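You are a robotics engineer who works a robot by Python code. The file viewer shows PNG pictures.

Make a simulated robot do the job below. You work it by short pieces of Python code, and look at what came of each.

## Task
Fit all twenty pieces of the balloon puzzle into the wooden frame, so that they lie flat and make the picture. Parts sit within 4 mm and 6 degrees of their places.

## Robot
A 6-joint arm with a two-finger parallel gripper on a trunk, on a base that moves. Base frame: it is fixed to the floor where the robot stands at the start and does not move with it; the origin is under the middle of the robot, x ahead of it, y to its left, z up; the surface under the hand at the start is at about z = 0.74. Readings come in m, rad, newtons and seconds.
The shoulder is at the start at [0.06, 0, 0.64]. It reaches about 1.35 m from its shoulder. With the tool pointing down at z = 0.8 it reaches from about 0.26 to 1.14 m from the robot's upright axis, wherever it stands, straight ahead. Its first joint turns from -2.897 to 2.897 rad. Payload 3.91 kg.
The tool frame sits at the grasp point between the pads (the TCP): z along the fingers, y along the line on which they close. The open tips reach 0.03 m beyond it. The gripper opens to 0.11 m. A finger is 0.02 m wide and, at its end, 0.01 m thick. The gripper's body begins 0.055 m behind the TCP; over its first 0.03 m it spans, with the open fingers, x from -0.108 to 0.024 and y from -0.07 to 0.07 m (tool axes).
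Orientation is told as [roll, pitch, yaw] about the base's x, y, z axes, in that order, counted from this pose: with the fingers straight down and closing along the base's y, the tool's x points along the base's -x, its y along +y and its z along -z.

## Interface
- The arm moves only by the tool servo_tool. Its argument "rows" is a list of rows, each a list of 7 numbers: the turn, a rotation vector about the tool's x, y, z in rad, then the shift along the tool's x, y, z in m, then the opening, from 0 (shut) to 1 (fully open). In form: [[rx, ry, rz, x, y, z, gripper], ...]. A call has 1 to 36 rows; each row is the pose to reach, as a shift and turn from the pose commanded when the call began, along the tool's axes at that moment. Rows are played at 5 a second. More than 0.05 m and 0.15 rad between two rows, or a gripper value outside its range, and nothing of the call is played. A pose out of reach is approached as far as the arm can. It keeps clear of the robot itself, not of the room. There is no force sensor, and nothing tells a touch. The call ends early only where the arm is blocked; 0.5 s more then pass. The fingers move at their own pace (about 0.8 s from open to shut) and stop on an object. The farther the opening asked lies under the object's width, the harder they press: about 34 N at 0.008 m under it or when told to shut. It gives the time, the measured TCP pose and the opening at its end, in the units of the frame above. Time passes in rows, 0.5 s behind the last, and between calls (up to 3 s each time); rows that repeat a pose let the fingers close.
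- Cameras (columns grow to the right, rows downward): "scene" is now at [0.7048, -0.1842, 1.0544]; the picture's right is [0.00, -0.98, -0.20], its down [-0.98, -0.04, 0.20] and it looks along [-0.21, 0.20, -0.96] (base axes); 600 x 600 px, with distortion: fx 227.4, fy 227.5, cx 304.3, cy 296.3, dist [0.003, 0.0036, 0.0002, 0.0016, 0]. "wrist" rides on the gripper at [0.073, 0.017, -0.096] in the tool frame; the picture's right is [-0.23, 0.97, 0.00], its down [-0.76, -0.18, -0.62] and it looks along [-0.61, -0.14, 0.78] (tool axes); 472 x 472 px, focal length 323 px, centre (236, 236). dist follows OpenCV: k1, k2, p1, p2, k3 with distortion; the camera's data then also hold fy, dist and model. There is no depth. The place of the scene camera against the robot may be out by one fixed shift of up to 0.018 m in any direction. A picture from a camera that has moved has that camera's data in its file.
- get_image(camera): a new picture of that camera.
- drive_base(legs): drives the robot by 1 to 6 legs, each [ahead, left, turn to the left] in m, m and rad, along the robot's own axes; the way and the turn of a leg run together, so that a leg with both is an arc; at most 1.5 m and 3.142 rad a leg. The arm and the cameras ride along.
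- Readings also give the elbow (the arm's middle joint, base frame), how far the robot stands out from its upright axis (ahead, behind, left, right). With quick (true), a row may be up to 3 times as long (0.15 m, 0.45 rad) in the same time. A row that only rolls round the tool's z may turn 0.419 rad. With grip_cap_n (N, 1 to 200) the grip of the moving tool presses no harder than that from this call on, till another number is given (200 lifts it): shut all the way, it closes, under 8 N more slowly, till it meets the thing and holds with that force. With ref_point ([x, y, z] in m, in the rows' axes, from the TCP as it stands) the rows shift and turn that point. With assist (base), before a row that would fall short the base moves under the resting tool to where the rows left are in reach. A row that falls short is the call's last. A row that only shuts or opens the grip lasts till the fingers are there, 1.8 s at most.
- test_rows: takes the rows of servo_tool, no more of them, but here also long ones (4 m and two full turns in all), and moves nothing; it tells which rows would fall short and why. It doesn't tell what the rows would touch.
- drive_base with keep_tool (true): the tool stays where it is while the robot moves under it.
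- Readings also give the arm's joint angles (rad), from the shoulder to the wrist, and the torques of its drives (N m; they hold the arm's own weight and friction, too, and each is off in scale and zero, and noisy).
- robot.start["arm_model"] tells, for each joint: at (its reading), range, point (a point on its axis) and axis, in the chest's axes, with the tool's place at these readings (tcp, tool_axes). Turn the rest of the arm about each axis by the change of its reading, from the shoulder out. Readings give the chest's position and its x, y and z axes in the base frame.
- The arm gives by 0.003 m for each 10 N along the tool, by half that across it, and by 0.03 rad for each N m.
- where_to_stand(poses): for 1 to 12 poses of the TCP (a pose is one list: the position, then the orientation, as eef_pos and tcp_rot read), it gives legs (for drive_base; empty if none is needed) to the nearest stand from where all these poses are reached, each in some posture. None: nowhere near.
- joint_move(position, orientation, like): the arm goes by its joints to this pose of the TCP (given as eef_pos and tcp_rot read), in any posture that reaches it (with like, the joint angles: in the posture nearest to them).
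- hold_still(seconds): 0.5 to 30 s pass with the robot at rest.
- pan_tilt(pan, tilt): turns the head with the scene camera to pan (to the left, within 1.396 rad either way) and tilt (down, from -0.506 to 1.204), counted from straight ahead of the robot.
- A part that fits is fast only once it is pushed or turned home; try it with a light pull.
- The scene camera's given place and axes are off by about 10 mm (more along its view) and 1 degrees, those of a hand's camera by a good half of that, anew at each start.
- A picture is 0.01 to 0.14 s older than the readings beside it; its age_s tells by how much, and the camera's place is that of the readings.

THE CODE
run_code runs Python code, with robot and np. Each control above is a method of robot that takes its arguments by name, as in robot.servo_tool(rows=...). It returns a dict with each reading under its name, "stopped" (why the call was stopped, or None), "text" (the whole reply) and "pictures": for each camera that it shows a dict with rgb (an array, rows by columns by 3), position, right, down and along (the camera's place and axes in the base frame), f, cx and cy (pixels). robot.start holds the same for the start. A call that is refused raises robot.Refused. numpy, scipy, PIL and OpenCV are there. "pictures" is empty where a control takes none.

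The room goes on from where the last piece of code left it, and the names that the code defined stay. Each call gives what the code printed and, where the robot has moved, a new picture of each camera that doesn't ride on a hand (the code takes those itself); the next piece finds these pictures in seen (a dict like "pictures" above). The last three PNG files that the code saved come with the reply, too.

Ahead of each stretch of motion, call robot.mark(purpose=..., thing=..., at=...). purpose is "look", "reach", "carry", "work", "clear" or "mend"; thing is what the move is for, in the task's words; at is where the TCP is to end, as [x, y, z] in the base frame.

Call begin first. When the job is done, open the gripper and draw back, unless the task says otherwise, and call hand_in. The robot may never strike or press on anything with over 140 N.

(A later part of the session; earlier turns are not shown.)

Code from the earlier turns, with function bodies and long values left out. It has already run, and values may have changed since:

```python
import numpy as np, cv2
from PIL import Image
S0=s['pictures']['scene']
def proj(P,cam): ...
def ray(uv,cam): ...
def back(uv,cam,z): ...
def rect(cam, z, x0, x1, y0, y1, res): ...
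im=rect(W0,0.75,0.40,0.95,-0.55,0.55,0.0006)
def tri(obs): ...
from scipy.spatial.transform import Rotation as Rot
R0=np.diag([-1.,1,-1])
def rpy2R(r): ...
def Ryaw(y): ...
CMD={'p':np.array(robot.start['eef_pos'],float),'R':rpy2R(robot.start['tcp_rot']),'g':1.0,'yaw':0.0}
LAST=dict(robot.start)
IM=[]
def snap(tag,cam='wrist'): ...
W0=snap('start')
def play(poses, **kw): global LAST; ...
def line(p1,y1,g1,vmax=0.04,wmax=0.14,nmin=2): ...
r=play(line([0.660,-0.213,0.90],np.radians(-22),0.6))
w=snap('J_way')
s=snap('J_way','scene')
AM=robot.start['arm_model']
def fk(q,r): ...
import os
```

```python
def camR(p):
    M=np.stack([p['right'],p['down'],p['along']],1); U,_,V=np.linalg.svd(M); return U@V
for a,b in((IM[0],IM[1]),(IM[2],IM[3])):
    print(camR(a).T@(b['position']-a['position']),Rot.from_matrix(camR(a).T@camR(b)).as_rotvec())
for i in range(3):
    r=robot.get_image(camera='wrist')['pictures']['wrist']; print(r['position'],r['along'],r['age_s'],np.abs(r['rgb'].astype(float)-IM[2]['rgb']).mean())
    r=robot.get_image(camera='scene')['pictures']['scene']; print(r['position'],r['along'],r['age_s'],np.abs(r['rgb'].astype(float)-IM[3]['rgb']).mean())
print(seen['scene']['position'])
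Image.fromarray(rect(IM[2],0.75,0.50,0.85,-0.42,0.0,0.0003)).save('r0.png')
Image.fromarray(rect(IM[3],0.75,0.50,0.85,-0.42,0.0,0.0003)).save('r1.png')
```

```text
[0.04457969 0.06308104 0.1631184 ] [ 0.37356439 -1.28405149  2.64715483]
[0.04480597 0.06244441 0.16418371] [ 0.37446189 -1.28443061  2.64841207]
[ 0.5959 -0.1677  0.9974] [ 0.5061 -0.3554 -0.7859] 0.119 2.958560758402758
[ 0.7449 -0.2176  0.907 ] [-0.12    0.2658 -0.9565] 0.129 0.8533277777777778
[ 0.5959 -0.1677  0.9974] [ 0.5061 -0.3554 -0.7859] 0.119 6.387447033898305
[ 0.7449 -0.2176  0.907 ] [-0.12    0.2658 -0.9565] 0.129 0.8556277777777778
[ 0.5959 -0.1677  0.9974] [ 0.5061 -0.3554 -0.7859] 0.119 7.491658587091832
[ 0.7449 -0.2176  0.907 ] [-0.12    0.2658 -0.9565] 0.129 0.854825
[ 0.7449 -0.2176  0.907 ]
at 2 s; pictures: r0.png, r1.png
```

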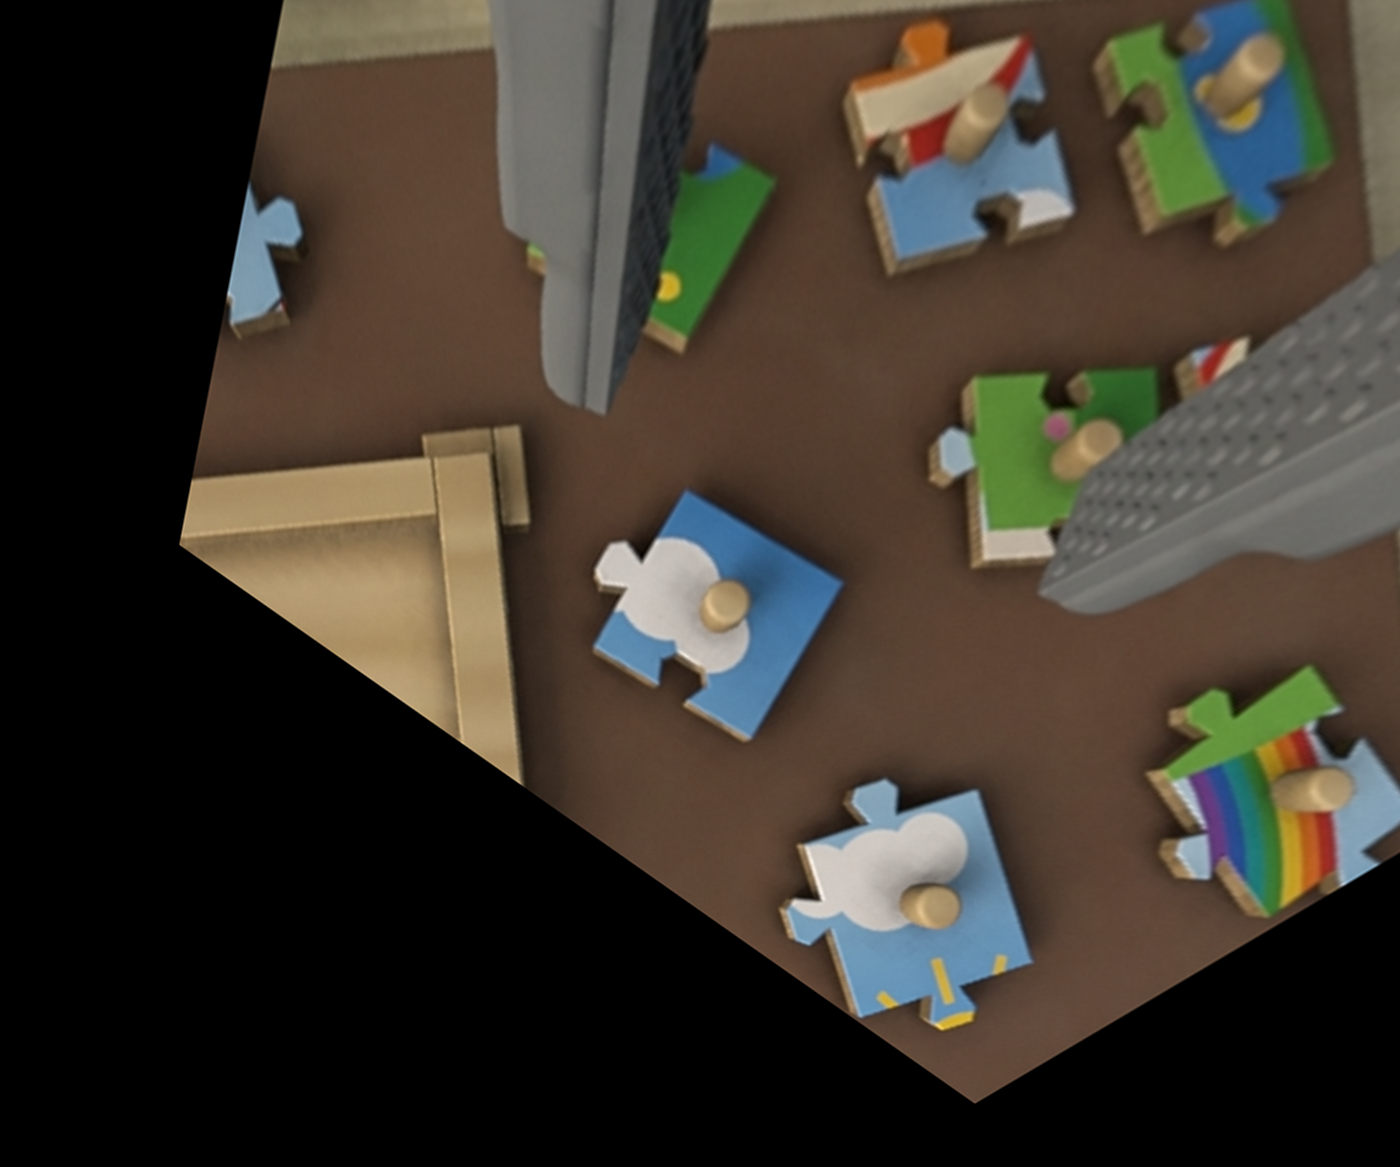

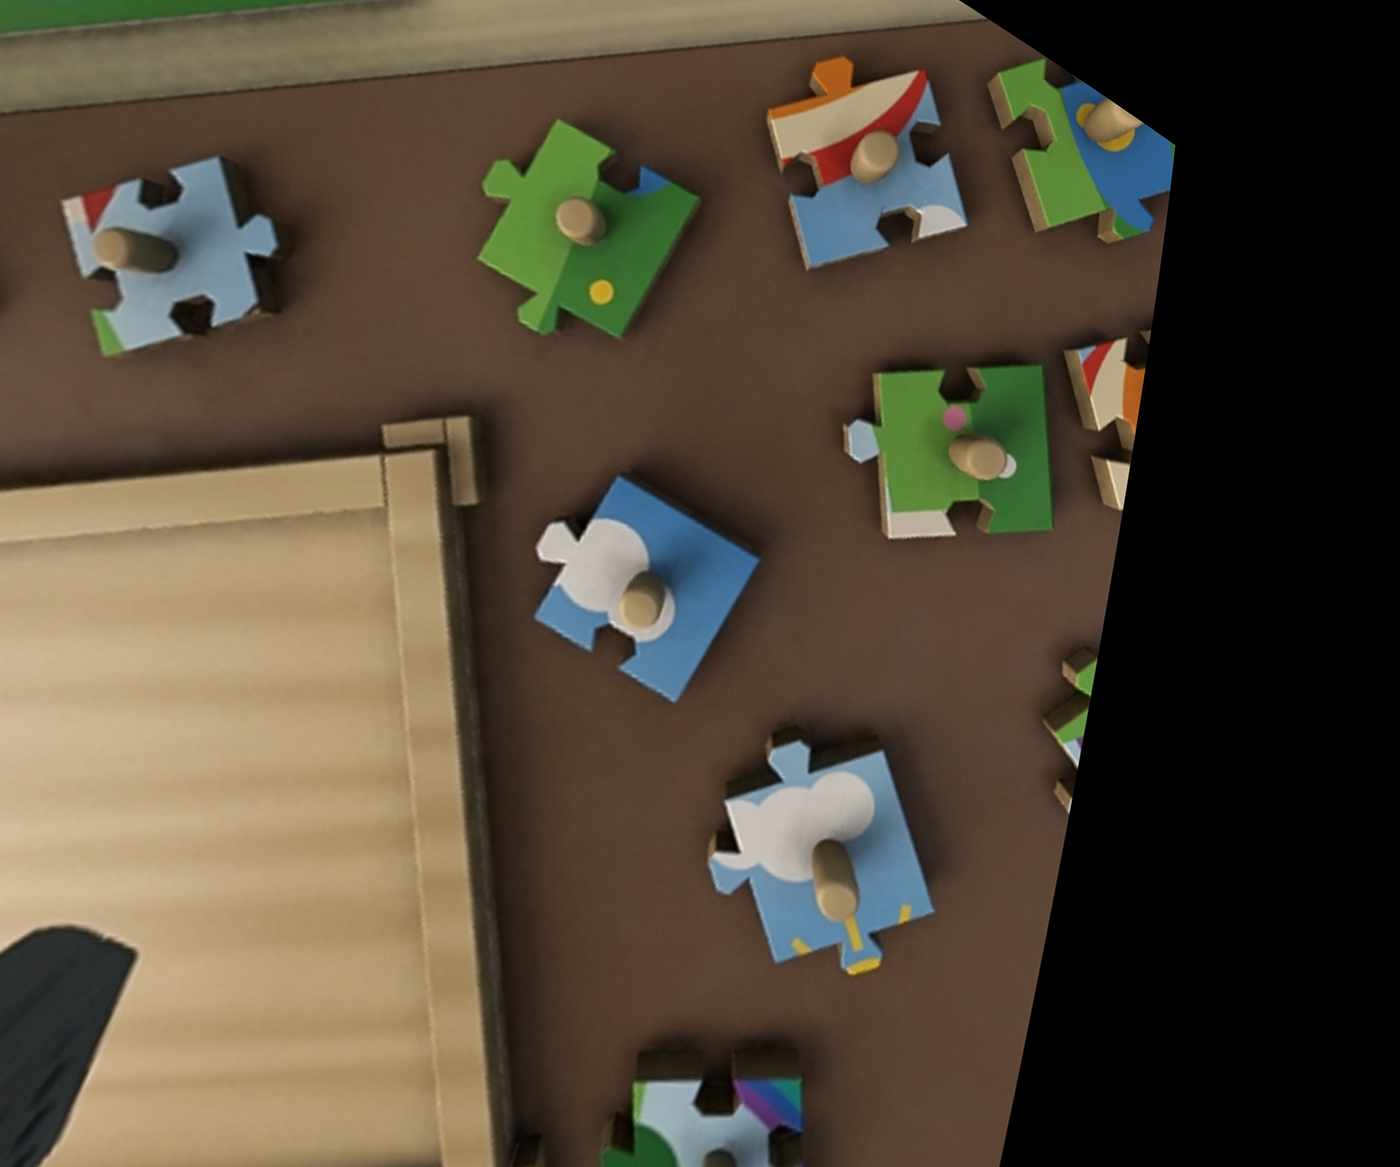

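```python
src=r'''
import numpy as np, cv2, scipy.sparse as sp, scipy.linalg as sla
from scipy.spatial.transform import Rotation as Rot
from scipy.ndimage import map_coordinates
LAY=['TSRAJ','KFIPB','CDOLN','MHEGQ']
RC={n:(r,c) for r,row in enumerate(LAY) for c,n in enumerate(row)}
# top,right,bottom,left
TYP=dict(T=(0,-1,-1,0),S=(0,1,1,1),R=(0,1,1,-1),A=(0,-1,1,-1),J=(0,0,-1,1),K=(1,1,1,0),F=(-1,1,-1,-1),I=(-1,-1,-1,-1),P=(-1,1,-1,1),B=(1,0,1,-1),
 C=(-1,1,-1,0),D=(1,-1,-1,-1),O=(1,1,-1,1),L=(1,1,1,-1),N=(-1,0,1,-1),M=(1,1,0,0),H=(1,-1,0,-1),E=(1,-1,0,1),G=(-1,-1,0,1),Q=(-1,0,0,1))
NRM=np.array([[1.,0],[0,-1],[-1,0],[0,1]])
def outline(n,sh):
    # sh: a, aflat, tab(n,w,t,d1,d2), blank(n,w,t,e1,e2); clockwise from top-left corner
    ty=TYP[n]; hs=[sh[1] if t==0 else sh[0] for t in ty]; V=[]
    for s in range(4):
        N=NRM[s]; T=NRM[(s+1)%4]
        V.append(N*hs[s]-T*hs[s-1])
        if ty[s]:
            nn,w,t,d1,d2=sh[2:7] if ty[s]>0 else sh[7:12]; k=ty[s]
            for tt,dd in((-nn,0),(-w,d1),(-t,d2),(t,d2),(w,d1),(nn,0)): V.append(N*(hs[s]+k*dd)+T*tt)
    return np.array(V)
_C={}
def piece_samples(n,sh,step=0.0015,marg=0.0011):
    # returns basis B (N,3,12): point=B@sh, tangent (N,3)
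    if n in _C: return _C[n]
    VB=np.stack([outline(n,e) for e in np.eye(12)],-1); V=VB@sh; B=[];Tn=[];D=[]
    for i in range(len(V)):
        j=(i+1)%len(V); L=np.linalg.norm(V[j]-V[i]); m=max(1,int((L-2*marg)/step)+1)
        for f in (np.linspace(marg/L,1-marg/L,m) if m>1 else [0.5]):
            B.append(np.vstack([VB[i]*(1-f)+VB[j]*f,np.zeros((1,12))])); Tn.append([*((V[j]-V[i])/L),0]); D.append(min(f,1-f)*L)
    _C[n]=(np.array(B),np.array(Tn),np.array(D)); return _C[n]
def frame_samples(fs,step=0.004):
    # fs: hx,hy (inner half sizes), rail width, depth to floor ; clockwise; inner top edges, outer top edges
    B=[];Tn=[];K=[]
    for s in range(4):
        N=np.array([*NRM[s],0]);T=np.array([*NRM[(s+1)%4],0]); ih=s%2; it=1-ih
        for kind in (0,1):
            for f in np.linspace(-0.96,0.96,int(2*fs[it]/step)):
                if kind==1 and abs(f)>0.8: continue
                b=np.zeros((3,4)); b[:,ih]=N; b[:,it]=T*f
                if kind==1: b[:,2]=N
                B.append(b); Tn.append(T if kind==1 else -T); K.append(kind)
    return np.array(B),np.array(Tn),np.array(K)
def ex(w): return Rot.from_rotvec(w).as_matrix()
def Rz(t): c,s=np.cos(t),np.sin(t); return np.array([[c,-s,0],[s,c,0],[0,0,1.]])
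class Model:
    def __init__(m):
        m.P={};m.P0={};m.SIG={};m.stops={};m.mount={};m.obj={}
    def add(m,k,v,sig):
        m.P[k]=np.array(v,float);m.P0[k]=np.array(v,float);m.SIG[k]=np.ones(len(v))*sig
    def tool(m,k):
        p,R=m.stops[k]; d=m.P['st',k]; return p+d[:3],ex(d[3:])@R
    def cam(m,im):
        p,R=m.tool(im['stop']); t,Q=m.mount[im['cam']]; d=m.P['cam',im['cam']]
        Rc=R@ex(d[3:])@Q
        c={k:im[k] for k in('f','cx','cy','fy','dist','rgb') if k in im}
        c.update(position=p+R@(t+d[:3]),right=Rc[:,0],down=Rc[:,1],along=Rc[:,2],R=Rc); return c
    def pose(m,o,stop=None):
        # param: x,y,dz,rx,ry,yaw ; world, or tool-fixed frame with z up (tool@R0)
        ob=m.obj[o]; d=m.P['o',o]; p=d[:3].copy(); R=ex([d[3],d[4],0])@Rz(d[5])
        if ob.get('lev'): p[2]+=m.P[ob['lev']][0]
        if ob.get('hand'):
            tp,tR=m.tool(stop); H=tR@np.diag([-1.,1,-1]); return tp+H@p,H@R,H
        return p,R,np.eye(3)
def projR(P,c,jac=False):
    d=(P-c['position'])@c['R']; z=d[:,2]; x=d[:,0]/z; y=d[:,1]/z; x0,y0=x,y
    if 'dist' in c:
        k1,k2,p1,p2,k3=c['dist']; r2=x*x+y*y; rad=1+k1*r2+k2*r2**2+k3*r2**3
        x,y=x*rad+2*p1*x*y+p2*(r2+2*x*x), y*rad+p1*(r2+2*y*y)+2*p2*x*y
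    uv=np.stack([c['cx']+c['f']*x,c['cy']+c.get('fy',c['f'])*y],-1)
    if not jac: return uv,z
    Ju=c['f']/z[:,None]*(c['R'][:,0]-x0[:,None]*c['R'][:,2]); Jv=c['f']/z[:,None]*(c['R'][:,1]-y0[:,None]*c['R'][:,2])
    return uv,z,Ju,Jv
def resid(m,b,jac=False):
    im=b['im'];o=b['o'];c=m.cam(im); p,R,H=m.pose(o,im['stop']); sk=m.obj[o]['shape']
    Pw=(b['B']@m.P[sk]+b.get('off',0))@R.T+p
    uv,z,Ju,Jv=projR(Pw,c,True); r=((uv-b['uv'])*b['n']).sum(1)
    if not jac: return r
    g=Ju*b['n'][:,:1]+Jv*b['n'][:,1:]; tp,tR=m.tool(im['stop']); J={}
    J['o',o]=np.hstack([g@H,np.cross(Pw-p,g)@H])
    if m.obj[o].get('lev'): J[m.obj[o]['lev']]=(g@H)[:,2:3]
    J[sk]=np.einsum('ni,nij->nj',g@R,b['B'])
    J['cam',im['cam']]=-np.hstack([g@tR,np.cross(Pw-c['position'],g)@tR])
    if not m.obj[o].get('hand'): J['st',im['stop']]=-np.hstack([g,np.cross(Pw-tp,g)])
    return r,J
def solve(m,blocks,free=None,it=4,c=0.5,extra=None):
    keys=[]
    for b in blocks:
        for k in resid(m,b,True)[1]:
            if k not in keys and (free is None or free(k)): keys.append(k)
    ix={};n=0
    for k in keys: ix[k]=np.arange(n,n+len(m.P[k])); n+=len(m.P[k])
    for _ in range(it):
        A=np.zeros((n,n));y=np.zeros(n)
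        for b in blocks:
            r,J=resid(m,b,True); ks=[k for k in J if k in ix]
            if not ks: continue
            w=b['w']/(1+(r/c)**2); Jm=np.hstack([J[k] for k in ks]); I=np.concatenate([ix[k] for k in ks])
            A[np.ix_(I,I)]+=Jm.T@(Jm*w[:,None]); y[I]-=Jm.T@(w*r)
        for k in keys:
            A[ix[k],ix[k]]+=1/m.SIG[k]**2; y[ix[k]]-=(m.P[k]-m.P0[k])/m.SIG[k]**2
        s=1/np.sqrt(np.diag(A)); An=A*s*s[:,None]; d=s*np.linalg.solve(An,s*y)
        for k in keys: m.P[k]=m.P[k]+d[ix[k]]
    sd=s*np.sqrt(np.diag(np.linalg.inv(An))); m.SD={k:sd[ix[k]] for k in keys}
    r=np.concatenate([resid(m,b) for b in blocks]); return len(r),float(np.median(np.abs(r))*1.48)
'''
open('pz.py','w').write(src); exec(src,globals())
XW=(np.array([0.073,0.017,-0.096]),None)
def mkstop(ims):
    # average the readings of one stop
    im=ims[0]; ps=[im['eef']]; R=rpy2R(im['rot']); ws=[np.zeros(3)]
    for q in ims:
        t,Q=GIV[q['cam']]; Rt=camR(q)@Q.T; ws.append(Rot.from_matrix(Rt@R.T).as_rotvec())
    R=ex(np.mean(ws,0))@R
    for q in ims: ps.append(q['position']-R@GIV[q['cam']][0])
    return np.mean(ps,0),R
def given():
    G={}
    for c in('wrist','scene'):
        L=[p for p in IM if p['cam']==c]
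        G[c]=(np.mean([rpy2R(p['rot']).T@(p['position']-p['eef']) for p in L],0),Rot.from_matrix([rpy2R(p['rot']).T@camR(p) for p in L]).mean().as_matrix())
    return G
GIV=given()
m=Model(); m.mount=dict(GIV)
m.add(('cam','wrist'),np.zeros(6),np.array([.004]*3+[.008]*3)); m.add(('cam','scene'),np.zeros(6),np.array([.015]*3+[.02]*3))
STSIG=np.array([.0004]*3+[.001]*3)
for k,tag in enumerate(('start','J_way')):
    ims=[p for p in IM if p['tag']==tag]
    for p in ims: p['stop']=tag
    m.stops[tag]=mkstop(ims); m.add(('st',tag),np.zeros(6),STSIG)
m.add('sh',np.array([25.5,25.5,3.8,6.5,3.9,7,10.5,4.5,7.2,4.6,7,11])*1e-3,0.003)
m.add('zmat',[0.75],0.02)
def rp(px,par): x1,y1,res=par; return np.array([x1-px[1]*res,y1-px[0]*res,0.75])
p1=(0.85,0,.0003);p0=(.95,.55,.0006)
picks={2:(p1,dict(J=[(688,490),(843,582),(750,738),(595,647)],K=[(1032,962),(862,1016),(804,845),(977,790)],F=[(893,260),(857,93),(1027,38),(1074,210)],H=[(983,558),(976,377),(1157,368),None],G=[(1153,212),(1108,45),None,(1333,162)])),
3:(p1,dict(J=[(620,475),(760,558),(677,701),(535,617)],K=[(934,912),(776,963),(725,800),(883,750)],F=[(810,266),(769,110),(925,70),(967,225)],H=[(889,537),(880,373),(1043,365),(1054,529)],E=[(480,257),(559,120),(700,199),(621,337)],D=[(219,157),(256,312),(105,355),(62,201)],G=[(1047,225),(1000,75),None,None])),
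1:(p0,dict(J=[(1226,418),(1297,460),(1254,531),(1183,489)],K=[(1386,636),(1305,661),(1280,580),(1360,555)],F=[(1322,311),(1301,231),(1383,210),(1403,290)],H=[(1363,448),(1358,364),(1442,360),(1446,444)],E=[(1153,308),(1195,236),(1266,275),(1225,349)],D=[(1020,255),(1043,337),(963,358),(940,277)],G=[(1443,290),(1419,211),(1500,187),(1523,266)])),
0:(p0,dict(J=[(1257,414),(1333,458),(1288,535),(1213,489)],K=[(1425,643),None,(1314,586),(1399,559)],F=[(1361,301),(1340,215),(1424,194),(1446,278)],H=[(1401,447),(1397,358),(1486,354),(1490,443)],E=[(1181,296),(1225,219),(1300,262),(1256,339)],G=[(1488,280),(1464,197),(1548,171),(1573,255)]))}
init=dict(A=(500,325,100),B=(697,317,184),C=(832,322,122),D=(992,305,-75),E=(1210,292,61),F=(1352,260,104),G=(1471,238,106),H=(1402,404,92),I=(1508,383,193),J=(1240,475,-30),K=(1333,608,197),L=(1505,558,215),M=(1523,727,98),N=(1277,761,-90),O=(385,467,120),P=(522,480,80),Q=(405,642,98),R=(542,712,-105),S=(378,785,95),T=(632,830,184))
MATSIG=np.array([.05,.05,1e-5,1e-4,1e-4,1.])
for n,(u,v,t) in init.items():
    p=rp((u,v),p0); m.obj[n]=dict(n=n,shape='sh',lev='zmat'); m.add(('o',n),[p[0],p[1],0,0,0,np.radians(t)],MATSIG)
blocks=[]
for i,(par,D) in picks.items():
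    for n,cs in D.items():
        B=[];uv=[];nn=[]
        for (sx,sy),c in zip(((1,1),(1,-1),(-1,-1),(-1,1)),cs):
            if c is None: continue
            b=np.zeros((3,12));b[0,0]=sx;b[1,0]=sy; q=proj(rp(c,par),IM[i])
            B+=[b,b];uv+=[q,q];nn+=[[1,0],[0,1]]
        blocks.append(dict(im=IM[i],o=n,B=np.array(B),uv=np.array(uv),n=np.array(nn,float),w=np.ones(len(B))*4))
print(solve(m,blocks,it=6,c=100)); print(solve(m,blocks,it=6,c=1))
np.set_printoptions(precision=4,suppress=True,linewidth=160)
for k in m.SD: print(k,m.P[k],m.SD[k])
```

```text
(190, 0.4508202974305061)
(190, 0.3690416693218316)
('o', 'J') [ 0.6656 -0.2075 -0.      0.     -0.     -0.533 ] [0.0018 0.0018 0.     0.0001 0.0001 0.008 ]
zmat [0.7669] [0.004]
sh [0.0252 0.0255 0.0038 0.0065 0.0039 0.007  0.0105 0.0045 0.0072 0.0046 0.007  0.011 ] [0.0001 0.003  0.003  0.003  0.003  0.003  0.003  0.003  0.003  0.003  0.003  0.003 ]
('cam', 'wrist') [-0.      0.0045  0.0022 -0.0027 -0.0125 -0.0025] [0.0019 0.0019 0.0038 0.0022 0.0022 0.0072]
('st', 'J_way') [ 0.0001 -0.     -0.     -0.0005 -0.0007 -0.0001] [0.0004 0.0004 0.0004 0.0009 0.0009 0.0008]
('o', 'K') [ 0.585  -0.2631  0.     -0.      0.      3.45  ] [0.0017 0.0018 0.     0.0001 0.0001 0.0078]
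('o', 'F') [ 0.7959 -0.2757 -0.     -0.     -0.      1.8229] [0.0019 0.0021 0.     0.0001 0.0001 0.0079]
('o', 'H') [ 0.708  -0.3056 -0.     -0.     -0.      1.6202] [0.0018 0.0018 0.     0.0001 0.0001 0.0079]
('o', 'G') [ 0.8089 -0.3481 -0.     -0.     -0.      1.8569] [0.0021 0.0021 0.     0.0001 0.0001 0.0085]
('cam', 'scene') [ 0.002  -0.0176 -0.022  -0.015  -0.0099  0.0011] [0.0019 0.0019 0.0038 0.0021 0.0021 0.0073]
('o', 'E') [ 0.7772 -0.189  -0.      0.     -0.      1.0527] [0.002  0.0021 0.     0.0001 0.0001 0.0085]
('o', 'D') [ 0.7688 -0.054   0.      0.     -0.     -1.3015] [0.0025 0.0023 0.     0.0001 0.0001 0.0095]
('st', 'start') [-0.0001  0.     -0.      0.0002  0.0006  0.0001] [0.0004 0.0004 0.0004 0.0009 0.0009 0.0008]
at 2 s; pictures: none, as the robot has not moved
```

```python
src2=r'''
KNOB=dict(r=0.0062,h=0.022); THICK=0.010
def hull_fill(mask,P,c,grow=2):
    uv,z=projR(P,c); ok=z>0.004
    if ok.sum()<3: return
    uv=np.clip(uv[ok],-3000,3000); h=cv2.convexHull(np.round(uv).astype(np.int32)); cv2.fillConvexPoly(mask,h,1); cv2.polylines(mask,[h],True,1,2*grow+1)
def occl(m,im,objs):
    c=m.cam(im); Hh,W=im['rgb'].shape[:2]; mask=np.zeros((Hh,W),np.uint8); tp,tR=m.tool(im['stop']); o=im['opening']/2
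    for s in(1,-1):
        for (z0,z1,t0,t1,w0,w1) in ((0.031,0.012,0.010,0.013,0.011,0.012),(0.012,-0.02,0.017,0.020,0.012,0.014),(-0.02,-0.06,0.02,0.025,0.014,0.016)):
            P=np.array([[x*w,s*(o+y*t),z] for z,t,w in((z0,t0,w0),(z1,t1,w1)) for x in(-1,1) for y in(0,1)])
            hull_fill(mask,P@tR.T+tp,c,3)
    if im['cam']=='wrist': cv2.fillConvexPoly(mask,np.array([[0,358],[472,298],[472,472],[0,472]]),1)
    a=np.linspace(0,2*np.pi,16,endpoint=False)
    for ob in objs:
        if m.obj[ob]['shape']!='sh': continue
        p,R,_=m.pose(ob,im['stop'])
        P=np.array([[KNOB['r']*np.cos(t),KNOB['r']*np.sin(t),z] for t in a for z in(0,KNOB['h'])])
        hull_fill(mask,P@R.T+p,c,2)
    return mask
def measure(m,im,objs,rng=2.5,which=None,minside=3.0,thr=6):
    c=m.cam(im); mask0=occl(m,im,objs); maskH=mask0.copy(); Hh,W=mask0.shape; out=[]
    for ob in objs:
        if m.obj[ob].get('hand'):
            p,R,_=m.pose(ob,im['stop']); V=outline(m.obj[ob]['n'],m.P['sh'])
            for dz in np.linspace(0,-THICK,6):
                uv,z=projR(np.c_[V,np.full(len(V),dz)]@R.T+p,c)
                if z.min()>0.004: q=np.round(uv).astype(np.int32); cv2.fillPoly(maskH,[q],1); cv2.polylines(maskH,[q],True,1,7)
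    if 'fl' not in im: im['fl']=[cv2.GaussianBlur(im['rgb'][...,k].astype(np.float32),(0,0),0.5) for k in range(3)]
    for ob in (which or objs):
        O=m.obj[ob]; p,R,_=m.pose(ob,im['stop']); mask=mask0 if O.get('hand') else maskH
        if O['shape']=='sh': B,T,D=piece_samples(O['n'],m.P['sh']); th=THICK
        else: B,T,K=FS; th=0.010; D=np.full(len(B),.003)
        Pw=(B@m.P[O['shape']])@R.T+p; Tw=T@R.T; Nw=np.cross(R[:,2],Tw)
        uv,z=projR(Pw,c)
        if (z>0.012).sum()<5: continue
        t=projR(Pw+Tw*1e-4,c)[0]-uv; sc=np.linalg.norm(t,axis=1)/1e-4; t/=np.linalg.norm(t,axis=1)[:,None]
        n=np.stack([-t[:,1],t[:,0]],1); dn=((projR(Pw+Nw*1e-4,c)[0]-uv)*n).sum(1)/1e-4; n*=np.sign(dn)[:,None]
        side=((projR(Pw-R[:,2]*th,c)[0]-uv)*n).sum(1)
        ok=(z>0.012)&(uv.min(1)>5)&(uv[:,0]<W-6)&(uv[:,1]<Hh-6)&((side<0.3)|(side>minside))&(D*sc>1.3)&(np.abs(dn)>450)
        q=np.clip(np.round(np.nan_to_num(uv)).astype(int),0,W-1); ok&=mask[q[:,1],q[:,0]]==0
        if ok.sum()<5: continue
        B,uv,n,t,side,sc,dn,D=B[ok],uv[ok],n[ok],t[ok],side[ok],sc[ok],dn[ok],D[ok]
        s=np.arange(-rng-0.75,rng+0.76,0.25); tt=np.array([-1,0,1.])[None]*np.minimum(0.0005*sc,1.5)[:,None]
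        X=uv[:,None,None]+s[None,:,None,None]*n[:,None,None]+tt[:,None,:,None]*t[:,None,None]
        Xs=X.reshape(len(X),-1,2).astype(np.float32)
        pr=np.stack([cv2.remap(f,Xs[...,0],Xs[...,1],cv2.INTER_CUBIC,borderMode=cv2.BORDER_REPLICATE).reshape(X.shape[:3]).mean(2) for f in im['fl']],-1)
        g=np.linalg.norm(pr[:,4:]-pr[:,:-4],axis=-1); s=s[2:-2]
        pk=(g[:,1:-1]>=g[:,:-2])&(g[:,1:-1]>g[:,2:]); score=g[:,1:-1]*pk*np.exp(-0.5*(s[1:-1]/(rng*0.6))**2)
        j=score.argmax(1)+1; i=np.arange(len(j)); a,b,d=g[i,j-1],g[i,j],g[i,j+1]
        off=s[j]+0.25*0.5*(a-d)/np.minimum(a-2*b+d,-1e-6); ok=(score.max(1)>0)&(b>thr)
        if ok.sum()<5: continue
        w=np.minimum(1,b/20)/0.45**2*np.minimum(1,sc*0.0015/3)*0.5
        out.append(dict(im=im,o=ob,B=B[ok],uv=(uv+off[:,None]*n)[ok],n=n[ok],w=w[ok],side=side[ok],dn=np.abs(dn[ok])))
    return out
def overlay(m,im,objs,scale=3,blocks=(),crop=None,knob=True):
    c=m.cam(im); x0,y0,x1,y1=crop or (0,0,*im['rgb'].shape[:2])
    I=cv2.resize(im['rgb'][y0:y1,x0:x1],None,fx=scale,fy=scale,interpolation=cv2.INTER_CUBIC)
    def px(uv): return np.round(((uv-[x0,y0]+.5)*scale-.5)*16).astype(np.int32)
    def poly(P,col):
        uv,z=projR(P,c)
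        for i in range(len(P)):
            j=(i+1)%len(P)
            if min(z[i],z[j])>0.008 and np.abs(uv[[i,j]]).max()<3000: cv2.line(I,tuple(map(int,px(uv[i]))),tuple(map(int,px(uv[j]))),col,1,cv2.LINE_AA,4)
    a=np.linspace(0,2*np.pi,24,endpoint=False)
    for ob in objs:
        O=m.obj[ob]; p,R,_=m.pose(ob,im['stop'])
        if O['shape']=='sh':
            V=outline(O['n'],m.P['sh']); poly(np.c_[V,np.zeros(len(V))]@R.T+p,(255,0,255))
            if knob:
                for z in(0,KNOB['h']): poly(np.c_[KNOB['r']*np.cos(a),KNOB['r']*np.sin(a),np.full(24,z)]@R.T+p,(0,255,255))
        else:
            hx,hy,rw,dp=m.P['fs']
            for e,z in((0,0),(rw,0),(0,-dp)):
                Q=np.array([[hx+e,hy+e,z],[hx+e,-hy-e,z],[-hx-e,-hy-e,z],[-hx-e,hy+e,z]])
                Q=np.concatenate([np.linspace(Q[i],Q[(i+1)%4],20,endpoint=False) for i in range(4)]); poly(Q@R.T+p,(255,0,255) if z==0 else (0,0,255))
    for b in blocks:
        if b['im'] is im:
            for q in b['uv']: cv2.circle(I,tuple(map(int,px(q))),24,(255,255,0),-1,cv2.LINE_AA,4)
    return I
def rectm(m,im,z,x0,x1,y0,y1,res): return rect(m.cam(im),z,x0,x1,y0,y1,res)
'''
open('pz2.py','w').write(src2); exec(src2,globals())
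zt=m.P['zmat'][0]
c=m.cam(IM[1])
for n,(u,v,t) in init.items():
    if n in 'JKFHGED': continue
    p=back(proj(rp((u,v),p0),IM[1]),c,zt); m.P['o',n][:2]=p[:2]; m.P0['o',n][:2]=p[:2]
cs=np.array([back(proj(rp(q,p0),IM[1]),c,zt+0.003) for q in[(688,470),(1110,431),(1141,779),(714,815)]]);print(cs)
ctr=cs.mean(0); e=(cs[0]+cs[1]-cs[2]-cs[3])/2; f=(cs[0]+cs[3]-cs[1]-cs[2])/2
m.obj['frame']=dict(shape='fs'); m.add(('o','frame'),[*ctr,0,0,np.arctan2(-f[0],f[1])],np.array([.05,.05,.02,1e-4,1e-4,1]))
m.add('fs',[np.linalg.norm(e)/2,np.linalg.norm(f)/2,0.016,0.010],0.005); print(m.P['fs'],m.P['o','frame'])
FS=frame_samples(m.P['fs'])
ALL=list(init)+['frame']
Image.fromarray(overlay(m,IM[1],ALL,3)).save('a.png');Image.fromarray(overlay(m,IM[3],ALL,3)).save('b.png');Image.fromarray(overlay(m,IM[2],ALL,3)).save('c.png')
```

```text
[[ 0.6687  0.1308  0.7699]
 [ 0.6924 -0.1286  0.7699]
 [ 0.4833 -0.1475  0.7699]
 [ 0.4591  0.1129  0.7699]]
[0.1051 0.1305 0.016  0.01  ] [ 0.5759 -0.0081  0.7699  0.      0.      0.0919]
at 2 s; pictures: a.png, b.png, c.png
```

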